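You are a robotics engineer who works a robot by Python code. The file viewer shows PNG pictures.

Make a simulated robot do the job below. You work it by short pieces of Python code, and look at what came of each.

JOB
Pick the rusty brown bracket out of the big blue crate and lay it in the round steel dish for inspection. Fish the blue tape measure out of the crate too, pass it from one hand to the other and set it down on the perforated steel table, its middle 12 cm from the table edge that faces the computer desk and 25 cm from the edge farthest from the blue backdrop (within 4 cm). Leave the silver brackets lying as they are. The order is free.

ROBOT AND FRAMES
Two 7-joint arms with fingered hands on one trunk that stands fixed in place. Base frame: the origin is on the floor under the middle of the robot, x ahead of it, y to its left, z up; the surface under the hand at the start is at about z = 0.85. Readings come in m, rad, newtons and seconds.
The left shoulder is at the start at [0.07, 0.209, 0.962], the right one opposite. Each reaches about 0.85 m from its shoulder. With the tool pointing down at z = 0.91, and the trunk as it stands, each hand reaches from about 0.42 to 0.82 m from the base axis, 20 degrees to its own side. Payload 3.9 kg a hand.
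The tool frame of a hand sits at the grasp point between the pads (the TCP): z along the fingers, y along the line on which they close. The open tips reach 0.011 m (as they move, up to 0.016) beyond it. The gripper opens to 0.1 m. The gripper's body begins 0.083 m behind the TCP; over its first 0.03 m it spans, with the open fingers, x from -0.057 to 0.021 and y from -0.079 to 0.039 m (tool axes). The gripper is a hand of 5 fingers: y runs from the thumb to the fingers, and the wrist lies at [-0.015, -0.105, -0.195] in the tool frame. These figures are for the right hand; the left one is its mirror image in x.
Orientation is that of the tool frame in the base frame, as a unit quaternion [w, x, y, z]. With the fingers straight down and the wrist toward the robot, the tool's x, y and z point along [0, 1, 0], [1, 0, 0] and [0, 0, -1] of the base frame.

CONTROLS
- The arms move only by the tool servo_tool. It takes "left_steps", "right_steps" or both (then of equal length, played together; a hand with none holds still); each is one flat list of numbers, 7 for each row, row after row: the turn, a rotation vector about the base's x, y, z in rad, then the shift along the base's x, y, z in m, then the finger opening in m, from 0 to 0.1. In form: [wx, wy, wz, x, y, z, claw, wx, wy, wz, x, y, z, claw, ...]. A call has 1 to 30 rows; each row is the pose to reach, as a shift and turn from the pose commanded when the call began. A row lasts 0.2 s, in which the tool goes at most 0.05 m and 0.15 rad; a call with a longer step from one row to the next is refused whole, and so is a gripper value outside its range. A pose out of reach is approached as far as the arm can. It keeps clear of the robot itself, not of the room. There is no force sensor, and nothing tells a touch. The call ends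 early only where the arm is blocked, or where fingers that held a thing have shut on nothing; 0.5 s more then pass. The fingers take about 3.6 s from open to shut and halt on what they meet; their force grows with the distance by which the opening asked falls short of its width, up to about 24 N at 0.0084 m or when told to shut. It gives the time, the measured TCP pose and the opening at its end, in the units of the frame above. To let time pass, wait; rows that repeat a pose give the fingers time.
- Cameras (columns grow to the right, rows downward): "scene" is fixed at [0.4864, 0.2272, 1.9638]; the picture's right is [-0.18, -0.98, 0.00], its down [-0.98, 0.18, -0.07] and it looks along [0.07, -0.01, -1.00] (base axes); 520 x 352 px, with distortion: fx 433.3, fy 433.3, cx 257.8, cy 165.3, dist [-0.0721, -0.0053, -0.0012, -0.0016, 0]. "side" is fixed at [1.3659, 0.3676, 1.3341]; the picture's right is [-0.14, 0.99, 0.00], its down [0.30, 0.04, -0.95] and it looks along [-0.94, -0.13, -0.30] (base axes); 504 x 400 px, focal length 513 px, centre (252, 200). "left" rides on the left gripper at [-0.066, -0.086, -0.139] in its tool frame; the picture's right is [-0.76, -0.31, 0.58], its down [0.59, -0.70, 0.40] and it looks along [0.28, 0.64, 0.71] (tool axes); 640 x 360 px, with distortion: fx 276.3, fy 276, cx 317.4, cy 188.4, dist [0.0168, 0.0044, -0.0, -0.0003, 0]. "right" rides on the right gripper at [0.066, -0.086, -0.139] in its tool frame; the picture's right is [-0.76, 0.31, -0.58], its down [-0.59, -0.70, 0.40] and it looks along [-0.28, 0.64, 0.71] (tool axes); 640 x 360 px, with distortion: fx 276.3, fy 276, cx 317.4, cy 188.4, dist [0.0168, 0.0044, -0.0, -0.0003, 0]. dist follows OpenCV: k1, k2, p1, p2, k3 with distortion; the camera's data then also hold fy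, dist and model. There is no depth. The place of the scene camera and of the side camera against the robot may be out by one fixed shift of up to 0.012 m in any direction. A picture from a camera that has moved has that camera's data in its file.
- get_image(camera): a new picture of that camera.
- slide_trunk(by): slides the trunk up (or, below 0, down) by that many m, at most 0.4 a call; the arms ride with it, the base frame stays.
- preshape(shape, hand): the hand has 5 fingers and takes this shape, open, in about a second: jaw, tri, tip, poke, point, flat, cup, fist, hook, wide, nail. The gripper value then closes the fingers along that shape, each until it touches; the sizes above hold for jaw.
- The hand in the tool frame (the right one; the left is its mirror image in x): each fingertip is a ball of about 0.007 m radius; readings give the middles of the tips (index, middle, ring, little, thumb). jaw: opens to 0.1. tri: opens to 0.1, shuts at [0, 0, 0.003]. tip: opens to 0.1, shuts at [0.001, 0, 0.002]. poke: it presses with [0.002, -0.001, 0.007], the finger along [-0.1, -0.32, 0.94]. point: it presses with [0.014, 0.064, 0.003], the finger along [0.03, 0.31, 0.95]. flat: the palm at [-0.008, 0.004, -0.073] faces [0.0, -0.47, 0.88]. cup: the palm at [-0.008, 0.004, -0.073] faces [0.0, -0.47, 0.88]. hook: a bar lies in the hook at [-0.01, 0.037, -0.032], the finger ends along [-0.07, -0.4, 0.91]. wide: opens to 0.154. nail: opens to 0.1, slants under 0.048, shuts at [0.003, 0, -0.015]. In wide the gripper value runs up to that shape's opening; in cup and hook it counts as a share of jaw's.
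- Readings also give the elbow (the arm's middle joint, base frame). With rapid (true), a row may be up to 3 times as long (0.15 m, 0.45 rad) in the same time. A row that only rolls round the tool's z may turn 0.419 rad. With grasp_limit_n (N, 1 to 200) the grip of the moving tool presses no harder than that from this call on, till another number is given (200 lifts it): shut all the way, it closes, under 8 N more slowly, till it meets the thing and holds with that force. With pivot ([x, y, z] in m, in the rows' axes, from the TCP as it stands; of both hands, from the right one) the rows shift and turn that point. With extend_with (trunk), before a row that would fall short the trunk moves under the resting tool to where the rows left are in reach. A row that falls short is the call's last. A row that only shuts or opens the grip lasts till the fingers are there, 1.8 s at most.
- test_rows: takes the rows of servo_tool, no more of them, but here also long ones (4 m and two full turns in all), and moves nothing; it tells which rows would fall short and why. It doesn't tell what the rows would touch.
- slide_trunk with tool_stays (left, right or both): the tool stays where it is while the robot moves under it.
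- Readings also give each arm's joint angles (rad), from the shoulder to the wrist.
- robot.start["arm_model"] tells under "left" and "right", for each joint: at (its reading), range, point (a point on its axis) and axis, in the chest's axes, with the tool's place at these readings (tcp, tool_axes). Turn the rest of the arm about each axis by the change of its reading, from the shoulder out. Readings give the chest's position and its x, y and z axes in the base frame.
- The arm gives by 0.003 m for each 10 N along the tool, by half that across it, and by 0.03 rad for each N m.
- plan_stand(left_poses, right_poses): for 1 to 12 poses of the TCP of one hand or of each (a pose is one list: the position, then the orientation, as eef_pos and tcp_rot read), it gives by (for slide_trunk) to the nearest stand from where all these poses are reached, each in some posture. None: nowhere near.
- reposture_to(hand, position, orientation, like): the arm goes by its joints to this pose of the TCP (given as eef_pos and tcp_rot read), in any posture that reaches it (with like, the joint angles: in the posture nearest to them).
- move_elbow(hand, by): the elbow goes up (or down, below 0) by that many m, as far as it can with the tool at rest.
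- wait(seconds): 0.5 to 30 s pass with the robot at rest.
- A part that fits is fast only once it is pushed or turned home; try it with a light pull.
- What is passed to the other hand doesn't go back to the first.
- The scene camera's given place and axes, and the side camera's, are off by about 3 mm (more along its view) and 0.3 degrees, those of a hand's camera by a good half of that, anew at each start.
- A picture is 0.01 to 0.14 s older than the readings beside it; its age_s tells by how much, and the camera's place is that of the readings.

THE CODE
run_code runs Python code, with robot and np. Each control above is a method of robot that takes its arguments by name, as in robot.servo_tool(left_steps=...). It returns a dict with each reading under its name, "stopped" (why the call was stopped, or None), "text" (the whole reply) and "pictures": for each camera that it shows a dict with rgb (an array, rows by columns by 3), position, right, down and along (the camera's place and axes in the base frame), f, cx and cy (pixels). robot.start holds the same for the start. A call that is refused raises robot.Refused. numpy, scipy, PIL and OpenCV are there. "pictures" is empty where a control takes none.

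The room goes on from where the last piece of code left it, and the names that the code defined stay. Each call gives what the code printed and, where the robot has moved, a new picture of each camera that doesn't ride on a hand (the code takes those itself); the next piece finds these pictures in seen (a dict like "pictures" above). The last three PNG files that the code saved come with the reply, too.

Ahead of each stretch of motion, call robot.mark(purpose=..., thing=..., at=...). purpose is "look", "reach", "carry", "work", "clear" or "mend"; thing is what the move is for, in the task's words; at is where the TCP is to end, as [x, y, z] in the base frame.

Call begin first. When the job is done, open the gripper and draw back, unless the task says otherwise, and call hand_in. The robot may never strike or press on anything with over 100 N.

Request:
begin()

```text
The code runs in /workdir/runs/start0.
clock: 0.0
left_eef_pos: [0.3917, 0.4411, 1.1903]
left_tcp_rot: [0.0, 0.556, 0.831, 0.0]
left_opening: 0.0995
left_shape: jaw
left_fingertips: [[-0.0066, 0.0554, -0.0002], [0.0112, 0.0575, 0.0035], [0.0284, 0.0574, -0.0007], [0.0433, 0.0539, -0.0214], [0.0008, -0.0578, 0.003]]
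left_joint angles: [2.958, 1.134, 1.169, 1.384, 0.503, 2.613, 2.522]
left_elbow: [0.1094, 0.4574, 1.1034]
right_eef_pos: [0.599, 0.0004, 1.1798]
right_tcp_rot: [0.0, 0.557, 0.831, 0.001]
right_opening: 0.1
right_shape: jaw
right_fingertips: [[0.006, 0.0552, -0.0001], [-0.0111, 0.0575, 0.0045], [-0.0282, 0.0562, 0.0], [-0.0429, 0.0532, -0.0206], [0.0, -0.0581, 0.0035]]
right_joint angles: [2.541, -0.098, 0.646, 0.483, 0.185, -1.733, 0.569]
right_elbow: [0.2516, -0.164, 1.1838]
trunk travel left (down, up): [-0.604, 0.236]
chest position: [-0.0002, -0.0015, 0.9621]
chest axes: [[1.0, 0.0, 0.0], [0.0, 1.0, 0.0], [0.0, 0.0, 1.0]]
at 0 s; pictures: scene, side
```

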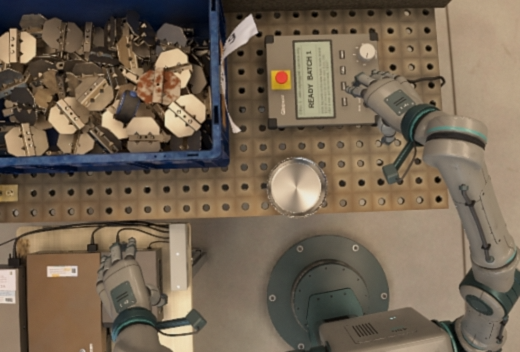

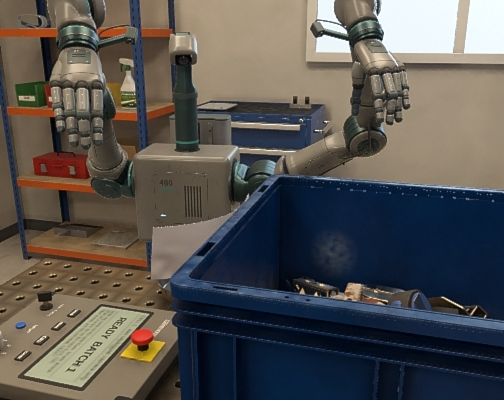

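```python
import cv2, json
from PIL import Image
print(robot.start.keys())
print(robot.start['arm_model'])
P={}
for c in ['scene','side','left','right']:
    r=robot.get_image(camera=c)
    P[c]=r['pictures'][c]
    print(c,{k:v for k,v in P[c].items() if k!='rgb'})
def save(im,name,s=1,crop=None):
    if crop: im=im[crop[1]:crop[3],crop[0]:crop[2]]
    im=cv2.resize(im,None,fx=s,fy=s,interpolation=cv2.INTER_CUBIC)
    Image.fromarray(im).save(name)
save(P['scene']['rgb'],'s.png',3)
save(P['left']['rgb'],'l.png',2)
save(P['right']['rgb'],'r.png',2)
```

```text
dict_keys(['stopped', 'text', 'clock', 'left_eef_pos', 'left_tcp_rot', 'left_opening', 'left_shape', 'left_fingertips', 'left_joint angles', 'left_elbow', 'right_eef_pos', 'right_tcp_rot', 'right_opening', 'right_shape', 'right_fingertips', 'right_joint angles', 'right_elbow', 'trunk travel left (down, up)', 'chest position', 'chest axes', 'pictures', 'arm_model'])
{'left': {'at': [2.95851, 1.13411, 1.16902, 1.38317, 0.50353, 2.61311, 2.52252], 'range': [[-1.15192, 2.96706], [-0.40143, 2.56563], [-2.56563, 2.56563], [0.03491, 2.51327], [-2.86234, 2.86234], [-2.86234, 2.86234], [-3.00197, 3.00197]], 'point': [[0.07, 0.1395, 0.0], [0.07, 0.2087, 0.0], [0.0766, 0.2871, 0.0359], [0.1081, 0.4583, 0.142], [0.1657, 0.4638, 0.2377], [0.2897, 0.415, 0.424], [0.3203, 0.4276, 0.3801]], 'axis': [[0.0, -1.0, 0.0], [-0.9833, 0.0, 0.182], [-0.077, -0.9062, -0.4158], [0.8405, 0.1654, -0.516], [-0.5413, 0.2134, -0.8133], [-0.9184, 0.3836, 0.0969], [-0.5563, -0.2298, 0.7986]], 'slides': [False, False, False, False, False, False, False], 'tcp': [0.3927, 0.4413, 0.2291], 'tool_axes': [[-0.3819, 0.9242, -0.0001], [0.9242, 0.3818, 0.0001], [0.0001, 0.0, -1.0]]}, 'right': {'at': [2.54172, -0.09826, 0.64542, 0.48398, 0.18466, -1.73381, 0.5695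], 'range': [[-1.15192, 2.96706], [-0.40143, 2.56563], [-2.56563, 2.56563], [0.03491, 2.51327], [-2.86234, 2.86234], [-2.86234, 2.86234], [-3.00197, 3.00197]], 'point': [[0.07, -0.1395, 0.0], [0.07, -0.2088, 0.0], [0.1185, -0.2003, 0.071], [0.2504, -0.1627, 0.2219], [0.3268, -0.1377, 0.2997], [0.5074, -0.0541, 0.413], [0.538, -0.0414, 0.3691]], 'axis': [[0.0, -1.0, 0.0], [0.8254, 0.0, -0.5645], [0.5618, 0.098, 0.8215], [-0.5407, 0.795, 0.2749], [0.7886, 0.3653, 0.4947], [0.9013, -0.417, -0.1177], [0.5571, 0.2297, -0.7981]], 'slides': [False, False, False, False, False, False, False], 'tcp': [0.5991, 0.0, 0.2181], 'tool_axes': [[-0.3815, 0.9244, -0.0002], [0.9244, 0.3815, 0.001], [0.001, 0.0002, -1.0]]}}
scene {'position': array([0.4864, 0.2272, 1.9638]), 'right': array([-0.1796, -0.9837,  0.    ]), 'down': array([-0.9814,  0.1792, -0.0695]), 'along': array([ 0.0684, -0.0125, -0.9976]), 'f': 433.3, 'cx': 257.8, 'cy': 165.3, 'fy': 433.3, 'dist': array([-0.0721, -0.0053, -0.0012, -0.0016,  0.    ]), 'model': 'radial', 'age_s': 0.032}
side {'position': array([1.3659, 0.3676, 1.3341]), 'right': array([-0.137 ,  0.9906,  0.    ]), 'down': array([ 0.3012,  0.0417, -0.9526]), 'along': array([-0.9437, -0.1305, -0.3041]), 'f': 513.1, 'cx': 252.0, 'cy': 200.0, 'age_s': 0.041}
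left {'position': array([0.3386, 0.3474, 1.3294]), 'right': array([ 0.0045, -0.817 , -0.5766]), 'down': array([-0.8752,  0.2758, -0.3974]), 'along': array([ 0.4837,  0.5065, -0.7138]), 'f': 276.3, 'cx': 317.4, 'cy': 188.4, 'fy': 276.0, 'dist': array([ 0.0168,  0.0044, -0.    , -0.0003,  0.    ]), 'model': 'radial', 'age_s': 0.033}
right {'position': array([0.4947, 0.0286, 1.3183]), 'right': array([ 0.5709, -0.5833,  0.5778]), 'down': array([-0.4254, -0.8121, -0.3995]), 'along': array([ 0.7022, -0.0177, -0.7117]), 'f': 276.3, 'cx': 317.4, 'cy': 188.4, 'fy': 276.0, 'dist': array([ 0.0168,  0.0044, -0.    , -0.0003,  0.    ]), 'model': 'radial', 'age_s': 0.047}
at 0 s; pictures: s.png, l.png, r.png
```

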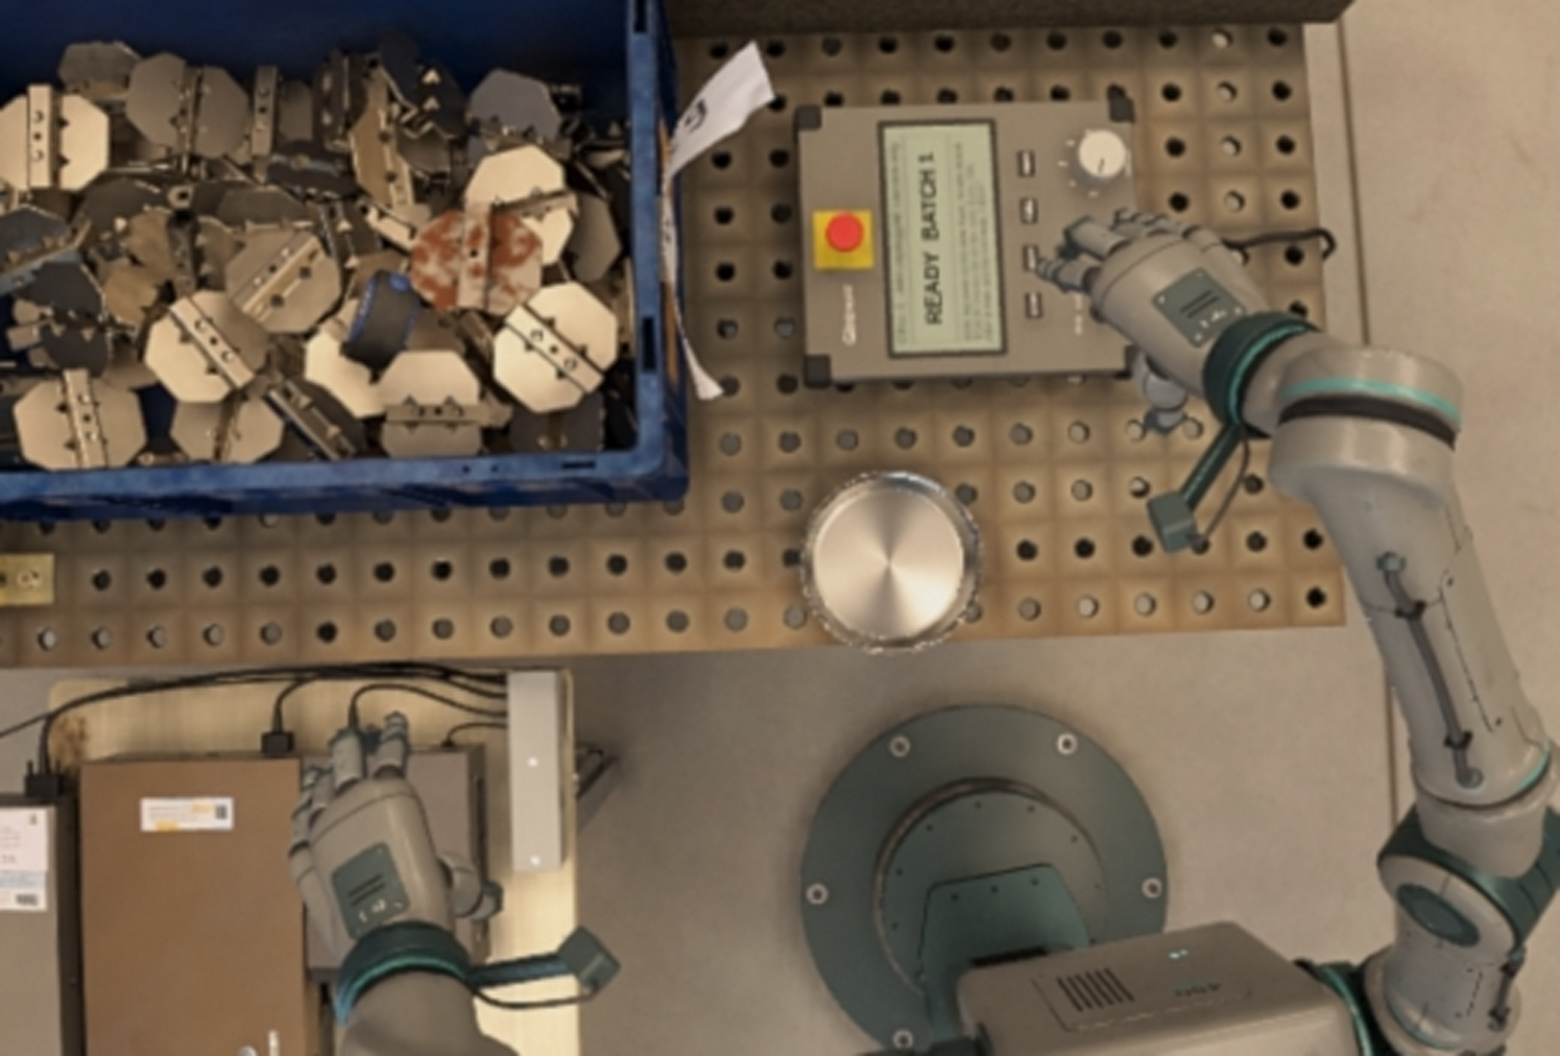

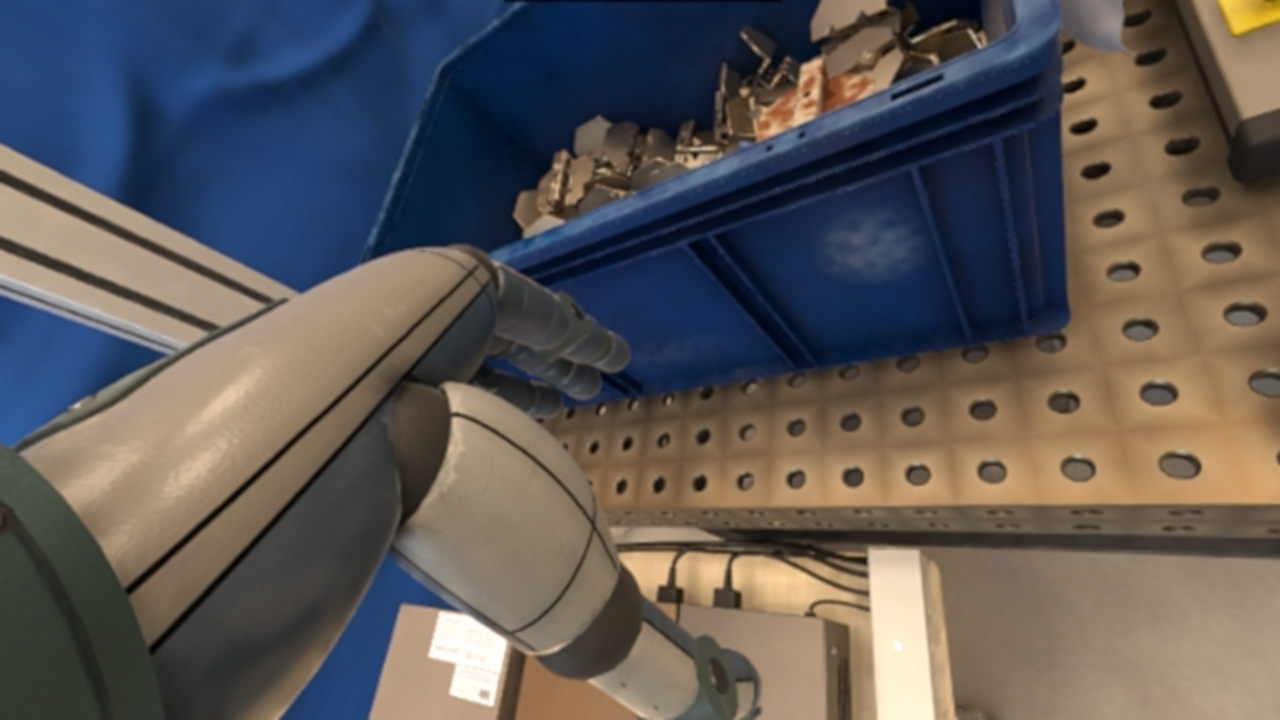

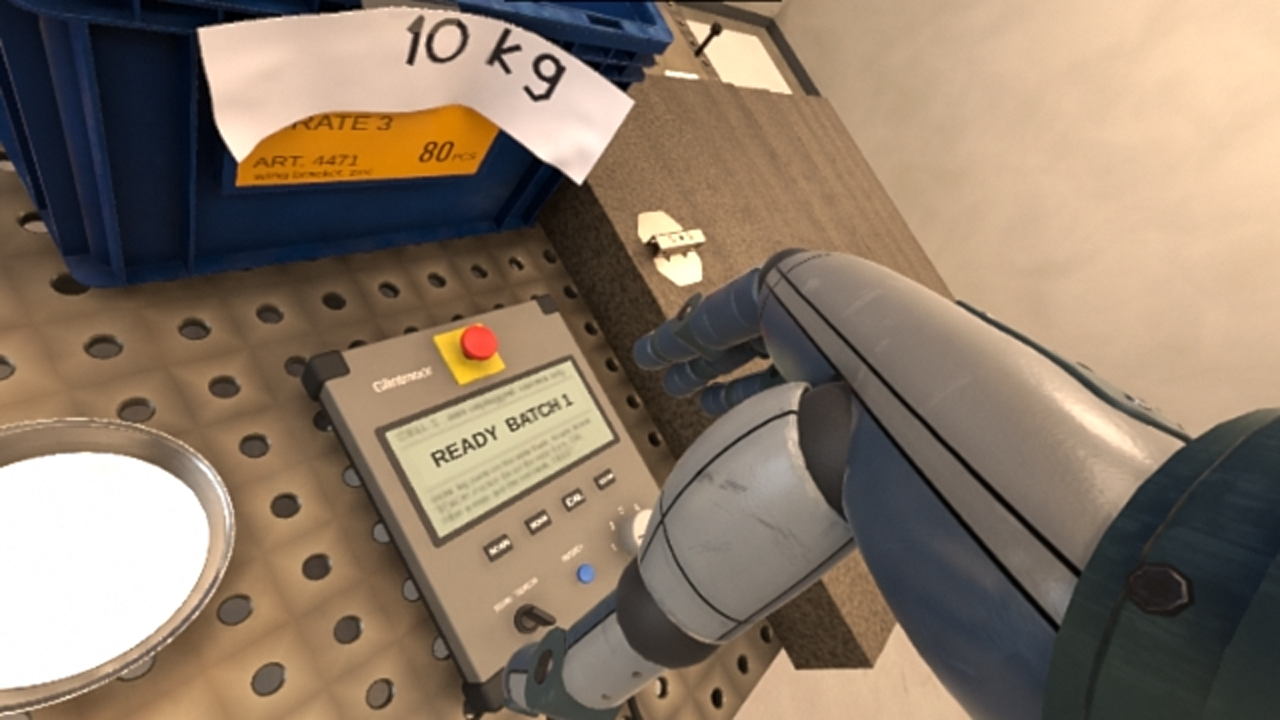

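```python
def ray(p,u,v):
    K=np.array([[p['f'],0,p['cx']],[0,p.get('fy',p['f']),p['cy']],[0,0,1.]])
    d=p.get('dist',np.zeros(5))
    x,y=cv2.undistortPoints(np.array([[[u,v]]],float),K,np.array(d,float))[0,0]
    r=x*np.array(p['right'])+y*np.array(p['down'])+np.array(p['along'])
    return np.array(p['position']),r/np.linalg.norm(r)
def onz(p,u,v,z):
    o,r=ray(p,u,v); return o+r*(z-o[2])/r[2]
def proj(p,X):
    X=np.atleast_2d(np.array(X,float))-p['position']
    c=np.stack([X@p['right'],X@p['down'],X@p['along']],1)
    K=np.array([[p['f'],0,p['cx']],[0,p.get('fy',p['f']),p['cy']],[0,0,1.]])
    return cv2.projectPoints(c,np.zeros(3),np.zeros(3),K,np.array(p.get('dist',np.zeros(5)),float))[0][:,0]
def tri(*obs):
    A=np.zeros((3,3));b=np.zeros(3);L=[]
    for p,u,v in obs:
        o,r=ray(p,u,v);M=np.eye(3)-np.outer(r,r);A+=M;b+=M@o;L.append((o,M))
    X=np.linalg.solve(A,b)
    return X,[np.linalg.norm(M@(X-o)) for o,M in L]
def avg(c,n=8):
    ims=[robot.get_image(camera=c)['pictures'][c] for _ in range(n)]
    p=dict(ims[-1]); p['rgb']=np.mean([i['rgb'].astype(float) for i in ims],0).round().astype(np.uint8); return p
def zoom(p,name,crop,s,g=10,gamma=1.0):
    im=p['rgb'] if isinstance(p,dict) else p
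    x0,y0,x1,y1=crop
    im=im[y0:y1,x0:x1]
    if gamma!=1: im=(255*(im/255.)**gamma).astype(np.uint8)
    im=cv2.resize(im,None,fx=s,fy=s,interpolation=cv2.INTER_CUBIC).copy()
    if g:
        for x in range((x0+g-1)//g*g,x1,g):
            X=int((x-x0+.5)*s); cv2.line(im,(X,0),(X,8),(0,255,0),1); cv2.putText(im,str(x),(X-12,20),0,.4,(0,255,0),1)
        for y in range((y0+g-1)//g*g,y1,g):
            Y=int((y-y0+.5)*s); cv2.line(im,(0,Y),(8,Y),(0,255,0),1); cv2.putText(im,str(y),(10,Y+4),0,.4,(0,255,0),1)
    Image.fromarray(im).save(name); return im
for c in P: P[c]=avg(c)
P0=dict(P)
zoom(P['scene'],'a.png',(90,35,230,165),8,gamma=.7)
zoom(P['side'],'b.png',(270,250,504,340),6,gamma=.7)
zoom(P['right'],'c.png',(300,90,370,155),14)
print(robot.get_image(camera='side')['text'])
```

```text
taken
at 0 s; pictures: a.png, b.png, c.png
```

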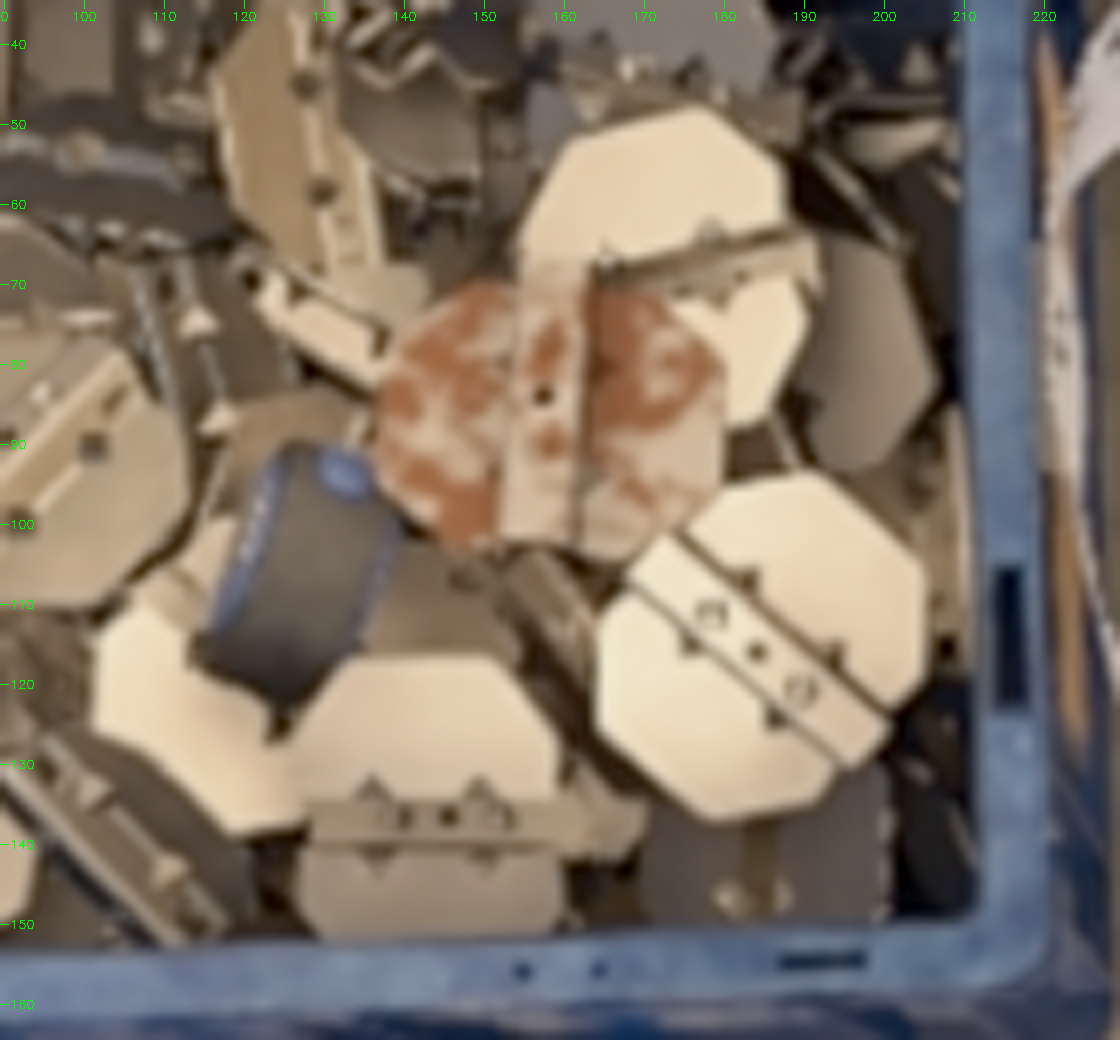

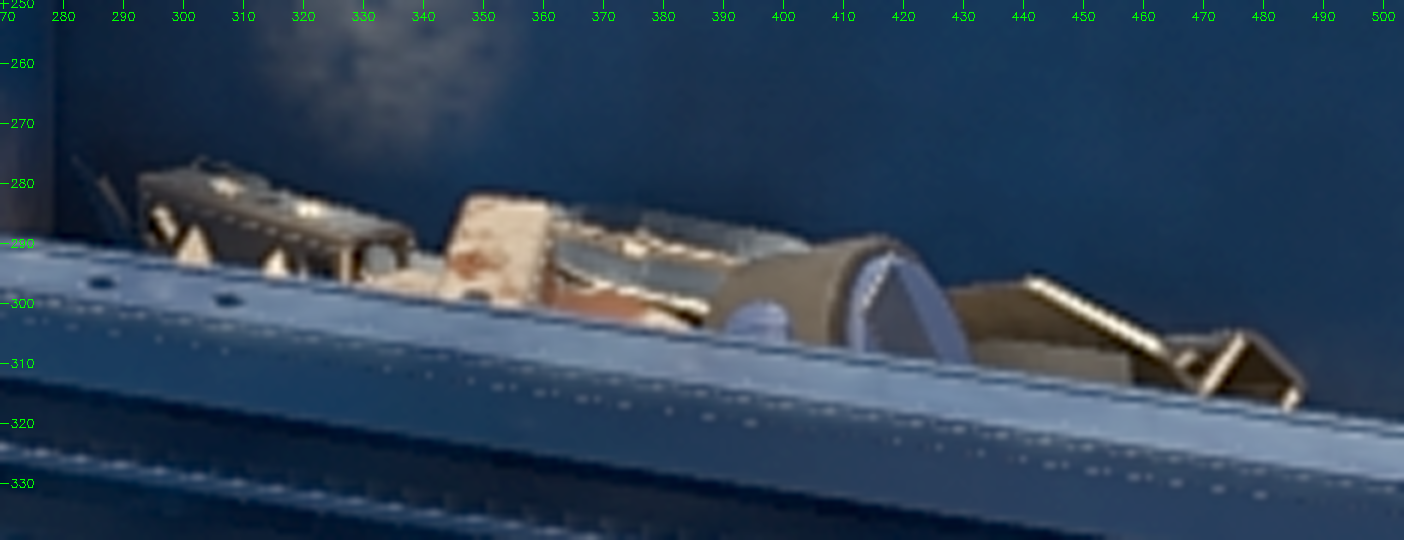

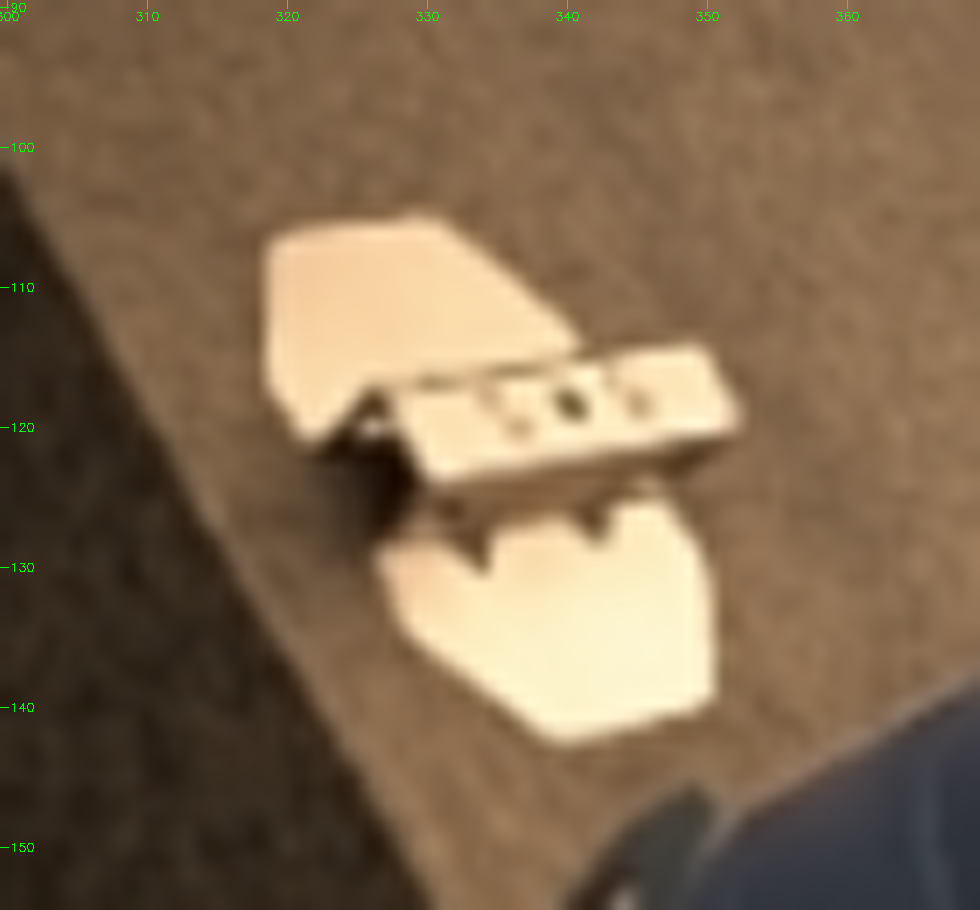

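```python
zoom(P['left'],'a.png',(340,0,540,110),7,gamma=.8)
zoom(P['scene'],'b.png',(150,120,470,240),4.5,gamma=.8,g=20)
zoom(P['side'],'c.png',(0,130,504,400),3,gamma=.7,g=20)
```

```text
at 0 s; pictures: a.png, b.png, c.png
```

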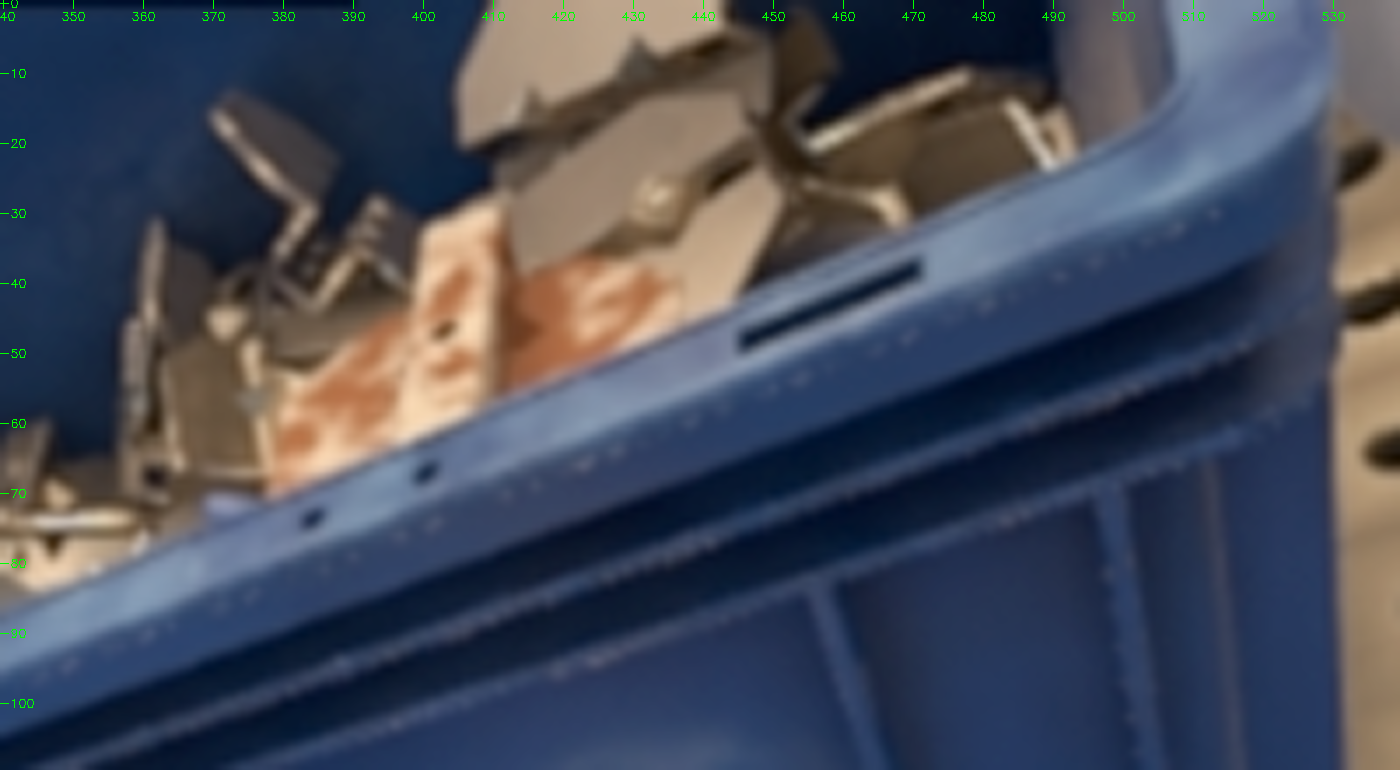

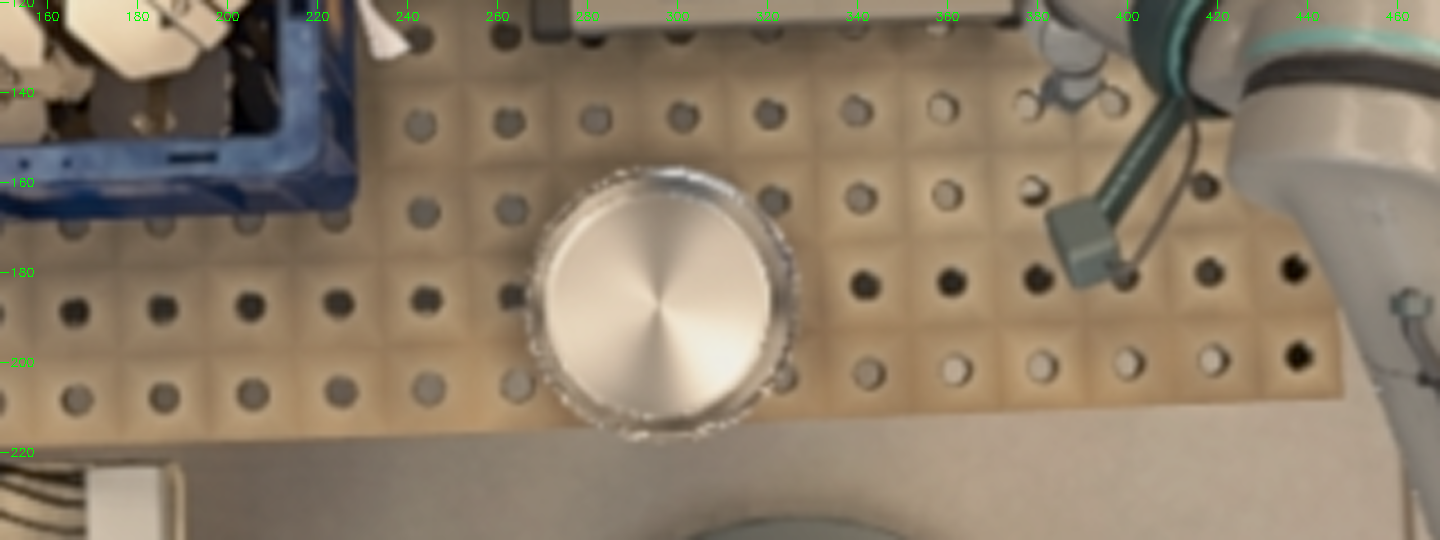

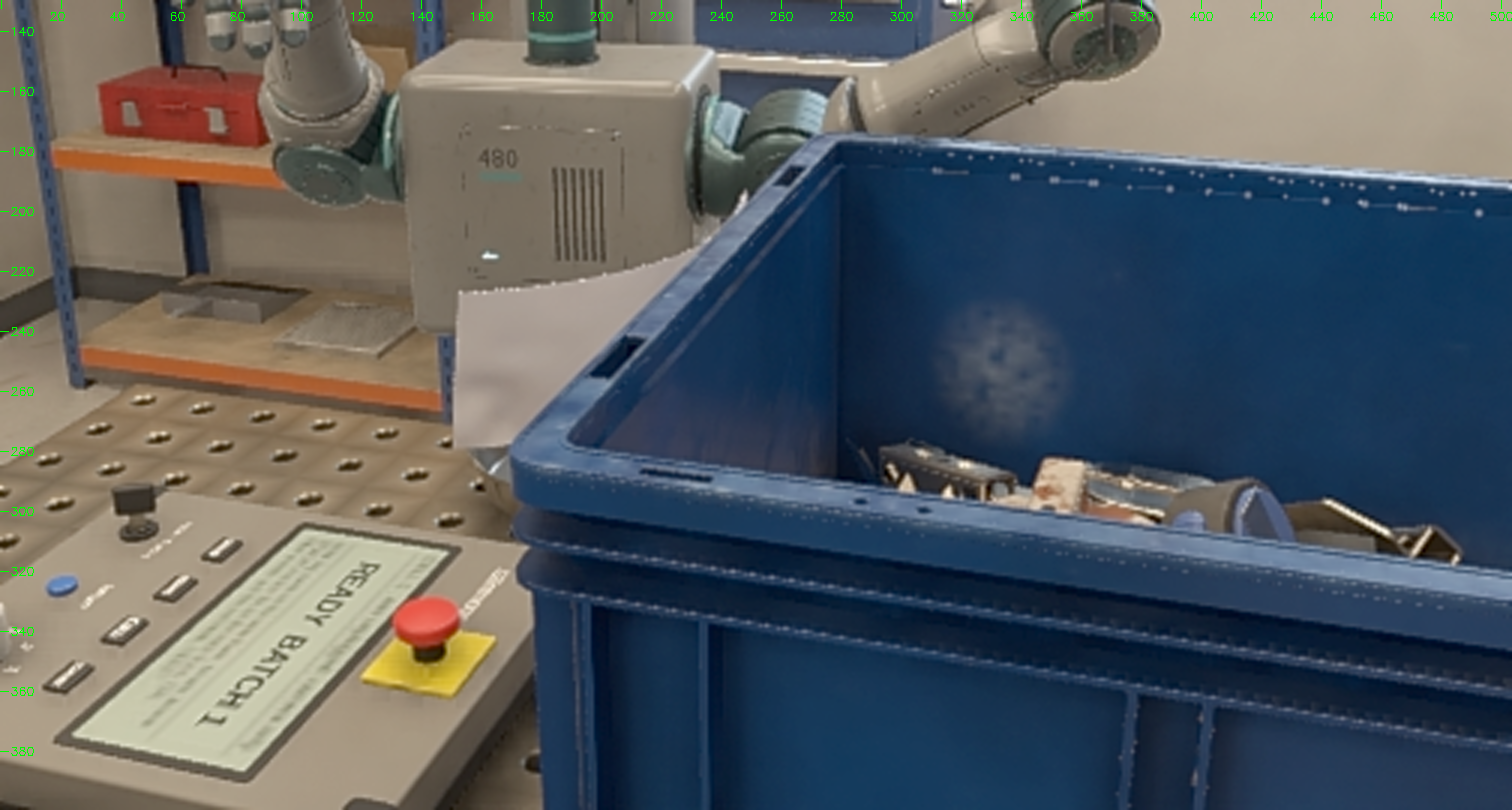

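```python
np.set_printoptions(precision=4,suppress=True,linewidth=160)
S,D,L,R=P0['scene'],P0['side'],P0['left'],P0['right']
print('rim hole1',tri((S,154.7,155.8),(L,384.2,73.5)))
print('rim hole2',tri((S,164.2,155.6),(L,400.4,67)))
print('rim slot',tri((S,192.2,154.4),(L,458,43.2)))
print('rusty hole',tri((S,157.3,83.9),(L,403,46.6)),tri((S,157.3,83.9),(D,349,298.7)),tri((L,403,46.6),(D,349,298.7)))
print('slot side',tri((S,215.6,114),(D,262.7,188)))
print('estop',tri((S,281,77),(D,141.7,335.5),(R,239.5,171)))
print('tape button',tri((S,132.5,93.5),(D,396,303)))
print('hole corner',tri((S,437.8,198.5),(D,47.3,262.8)))
for uv in [(447.7,207.8),(150,218.5),(0,222),(435,10),(295.8,188),(437.8,198.5),(166.5,208)]:
    print(uv,onz(S,*uv,.85))
for uv in [(1180,465),(1079,468),(991,471),(918,474),(1157,393)]:
    print('L',onz(L,uv[0]/2-.25,uv[1]/2-.25,.85))
for uv in [(268,678),(234,610),(285,505),(254,445),(379,693)]:
    print('R',onz(R,uv[0]/2-.25,uv[1]/2-.25,.85))
```

```text
rim hole1 (array([0.5992, 0.4099, 1.1183]), [np.float64(0.002519254896470265), np.float64(0.0025192548964705686)])
rim hole2 (array([0.596 , 0.3916, 1.1186]), [np.float64(0.0022822303275751204), np.float64(0.002282230327574974)])
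rim slot (array([0.588 , 0.3368, 1.119 ]), [np.float64(0.0024363634905977586), np.float64(0.0024363634905978492)])
rusty hole (array([0.7728, 0.4025, 1.009 ]), [np.float64(0.0020223710634931762), np.float64(0.0020223710634934213)]) (array([0.7711, 0.4067, 1.0155]), [np.float64(0.0032441606134390767), np.float64(0.0032441606134391006)]) (array([0.7674, 0.405 , 1.0134]), [np.float64(0.005177583374878138), np.float64(0.005177583374878229)])
slot side (array([0.6576, 0.2826, 1.1246]), [np.float64(0.0026898831064792864), np.float64(0.0026898831064793654)])
estop (array([0.7573, 0.1214, 0.9278]), [np.float64(0.002695313203961738), np.float64(0.003561254324837697), np.float64(0.002035732130789458)])
tape button (array([0.762 , 0.4666, 1.0088]), [np.float64(0.0031647973913770154), np.float64(0.0031647973913769972)])
hole corner (array([ 0.3929, -0.2287,  0.854 ]), [np.float64(0.001766851655325777), np.float64(0.0017668516553259691)])
(447.7, 207.8) [ 0.3645 -0.2534  0.85  ]
(150, 218.5) [0.4776 0.51   0.85  ]
(0, 222) [0.5369 0.905  0.85  ]
(435, 10) [ 0.8907 -0.3349  0.85  ]
(295.8, 188) [0.4877 0.1277 0.85  ]
(437.8, 198.5) [ 0.3932 -0.2322  0.85  ]
(166.5, 208) [0.4966 0.4635 0.85  ]
L [0.465  0.2609 0.85  ]
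L [0.4725 0.3098 0.85  ]
L [0.4801 0.3603 0.85  ]
L [0.4871 0.4091 0.85  ]
L [0.5149 0.2545 0.85  ]
R [0.5306 0.0029 0.85  ]
R [0.537  0.0512 0.85  ]
R [0.5935 0.0939 0.85  ]
R [0.6003 0.143  0.85  ]
R [ 0.5723 -0.053   0.85  ]
at 0 s; pictures: none, as the robot has not moved
```

```python
from scipy.spatial.transform import Rotation as Rot
from scipy.optimize import least_squares
th=np.arctan2(0.5369-0.3645,0.905+0.2534); print(np.degrees(th))
C0=np.array([0.3645,-0.2534,.85])
def axes(th): return np.array([np.cos(th),-np.sin(th),0]),np.array([np.sin(th),np.cos(th),0])
eA,eB=axes(th)  # A: depth away from the robot, B: along to the left
def rect(p,o,ea,eb,na,nb,res):
    a,b=np.meshgrid(np.arange(na)[::-1]*res,np.arange(nb)[::-1]*res,indexing='ij')
    X=o+a[...,None]*ea+b[...,None]*eb
    Xf=X.reshape(-1,3)
    uv=proj(p,Xf).reshape(na,nb,2).astype(np.float32)
    dep=((Xf-p['position'])@p['along']).reshape(na,nb)
    uv[dep<0.02]=-10
    return cv2.remap(p['rgb'],uv[...,0],uv[...,1],cv2.INTER_CUBIC)
ims=[]
for p in (S,D,L,R):
    im=rect(p,C0-0.05*eA-0.05*eB,eA,eB,450,800,0.00125).copy()
    for i in range(10):
        for j in range(19):
            cv2.circle(im,(int(799-(0.075+.05*j)/.00125),int(449-(0.075+.05*i)/.00125)),1,(0,255,0),-1)
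    ims.append(im)
Image.fromarray(np.vstack([np.hstack(ims[:2]),np.hstack(ims[2:])])).save('a.png')
```

```text
8.46496736810697
at 0 s; pictures: a.png
```

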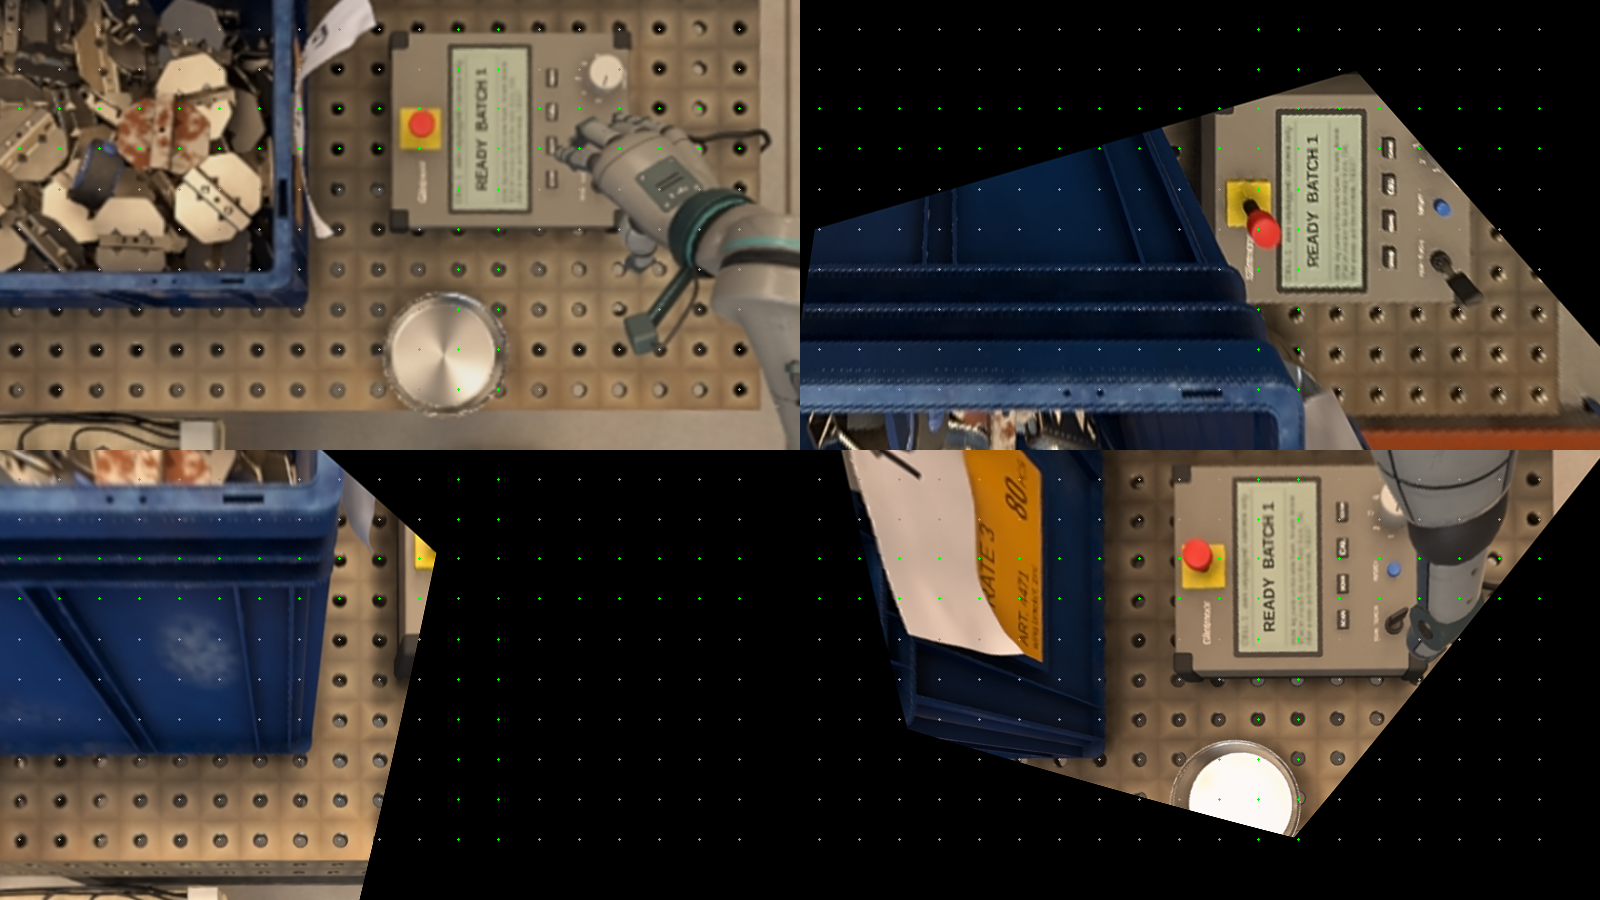

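```python
def holefit(p,i,j):
    c=C0+(0.025+.05*i)*eA+(0.025+.05*j)*eB
    res=0.0005;n=81
    im=rect(p,c-0.02*eA-0.02*eB,eA,eB,n,n,res).astype(float)
    ring=np.concatenate([im[:6].reshape(-1,3),im[-6:].reshape(-1,3),im[:,:6].reshape(-1,3),im[:,-6:].reshape(-1,3)])
    bg=np.median(ring,0)
    ch=(im[...,0]-im[...,2]); b=bg[0]-bg[2]
    g=cv2.GaussianBlur(ch,(0,0),1.5)
    k=np.zeros((45,45),np.float32);cv2.circle(k,(22,22),22,1,-1);k2=np.zeros_like(k);cv2.circle(k2,(22,22),17,1,-1)
    kk=(k-k2)/(k-k2).sum()-k2/k2.sum()
    r=cv2.filter2D((g+0.3*im.mean(2)).astype(np.float32),-1,kk)[22:-22,22:-22]
    y,x=np.unravel_index(r.argmax(),r.shape)
    X=c+(18-y)*res*eA+(18-x)*res*eB
    return proj(p,X)[0],r.max(),((18-y)*res,(18-x)*res)
sets={'scene':[(0,j) for j in list(range(0,6))+list(range(10,22))]+[(1,j) for j in [0,1,3,4,5]+list(range(10,21))]+[(i,j) for i in range(3,9) for j in (9,)]+[(i,j) for i in range(7,11) for j in (0,1,2)]+[(10,j) for j in range(3,9)]+[(3,j) for j in range(4,11)],
'side':[(0,j) for j in range(5)]+[(1,j) for j in range(6)]+[(2,j) for j in (0,1,3,4,5,6)],
'left':[(0,j) for j in range(10,19)]+[(1,j) for j in range(10,19)]+[(i,10) for i in range(2,8)]+[(3,9)],
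'right':[(3,j) for j in range(4,11)]+[(2,5)]+[(i,10) for i in range(4,10)]+[(10,9)]}
obs=[]
for c,l in sets.items():
    o=[]
    for i,j in l:
        uv,s,d=holefit(P0[c],i,j); obs.append((c,i,j,uv)); o.append(d)
    print(c,np.mean(o,0),np.std(o,0))
pts=[[('scene',154.7,155.8),('left',384.2,73.5)],[('scene',164.2,155.6),('left',400.4,67)],[('scene',192.2,154.4),('left',458,43.2)],
[('scene',157.3,83.9),('left',403,46.6),('side',349,298.7)],[('scene',215.6,114),('side',262.7,188)],[('scene',281,77),('side',141.7,335),('right',239.5,170.5)]]
cams=['scene','side','left','right']
def adj(p,w,t):
    q=dict(p);Rm=Rot.from_rotvec(w).as_matrix()
    for k in('right','down','along'): q[k]=Rm@p[k]
    q['position']=p['position']+t; return q
def unpack(x):
    cs={c:adj(P0[c],x[6*k:6*k+3],x[6*k+3:6*k+6]+(x[24:27] if k<2 else 0)) for k,c in enumerate(cams)}
    return cs,x[27:30],x[30],x[31:].reshape(-1,3)
def resid(x):
    cs,c0,t,X=unpack(x);a,b=axes(t);r=[]
    for c in cams:
        oo=[o for o in obs if o[0]==c]
        r+=list(((proj(cs[c],[c0+(0.025+.05*o[1])*a+(0.025+.05*o[2])*b for o in oo])-np.array([o[3] for o in oo]))/(.4 if c!='side' else .7)).ravel())
    for k,pp in enumerate(pts):
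        for c,u,v in pp: r+=list((proj(cs[c],X[k])[0]-[u,v])/.4)
    for k in range(4):
        s=1 if k<2 else .55
        r+=list(x[6*k:6*k+3]/(.004*s))+list(x[6*k+3:6*k+6]/(.003*s))
    r+=list(x[24:27]/.005)
    return np.array(r)
x0=np.r_[np.zeros(27),C0,th,np.ravel([tri(*[(P0[c],u,v) for c,u,v in pp])[0] for pp in pts])]
sol=least_squares(resid,x0,loss='soft_l1',x_scale=.001)
CS,C0b,thb,XX=unpack(sol.x);print(sol.x[:24].reshape(4,6),sol.x[24:27],C0b,np.degrees(thb));print(XX);print(np.std(sol.fun),sol.fun[-55:-27])
```

```text
scene [-0.      0.0012] [0.0015 0.003 ]
side [-0.0041  0.0044] [0.0006 0.0006]
left [-0.0016 -0.0012] [0.0004 0.0006]
right [-0.0009  0.0017] [0.0019 0.001 ]
[[ 0.0004 -0.0055  0.0032 -0.0012  0.0007 -0.0024]
 [-0.0025  0.0004  0.0032  0.0001 -0.0018  0.0004]
 [-0.001  -0.0008  0.0023  0.0011  0.0016 -0.0012]
 [-0.0001 -0.0001 -0.0026 -0.0006 -0.001   0.0027]] [-0.0035 -0.0027 -0.0074] [ 0.3672 -0.2537  0.8485] 8.203735656922287
[[0.597  0.4087 1.1196]
 [0.5941 0.3908 1.1197]
 [0.5867 0.3365 1.1194]
 [0.77   0.4024 1.0106]
 [0.6569 0.2784 1.119 ]
 [0.759  0.1195 0.9265]]
0.8708433563214951 [ 0.369  -0.0778 -0.1898  0.0473 -0.1364  0.0223  0.0691 -0.0141  0.2159  0.0031 -0.0904  0.0041 -0.2306 -0.0629 -0.0264  0.0878 -0.1738 -0.0164  0.3142
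 -0.0942  0.2387 -0.0078  0.2645 -0.1106 -0.0115  0.0315 -0.1536 -0.1338]
at 0 s; pictures: none, as the robot has not moved
```

```python
S,D,L,R=[CS[c] for c in cams]
eA,eB=axes(thb);C0=C0b
def fixS(p): q=dict(S);q['rgb']=p['rgb'];return q
def fixD(p): q=dict(D);q['rgb']=p['rgb'];return q
S['rgb']=avg('scene',30)['rgb'];D['rgb']=avg('side',20)['rgb']
zoom(S,'a.png',(105,58,195,130),16,g=5,gamma=.8)
zoom(D,'b.png',(330,272,440,315),14,g=5,gamma=.8)
zoom(L,'c.png',(355,15,455,80),14,g=5,gamma=.8)
print(robot.wait.__doc__)
for uv in [(211,149),(90,153.5),(0,156.5),(209.5,35)]: print(onz(S,*uv,1.1195))
for uv in [(189,277),(280,177),(500,318)]: print(onz(D,*uv,1.1195))
```

```text
None
[0.5907 0.299  1.1195]
[0.624  0.534  1.1195]
[0.6507 0.7159 1.1195]
[0.8162 0.2639 1.1195]
[0.9525 0.2468 1.1195]
[0.5949 0.2978 1.1195]
[0.9891 0.5032 1.1195]
at 0 s; pictures: a.png, b.png, c.png
```

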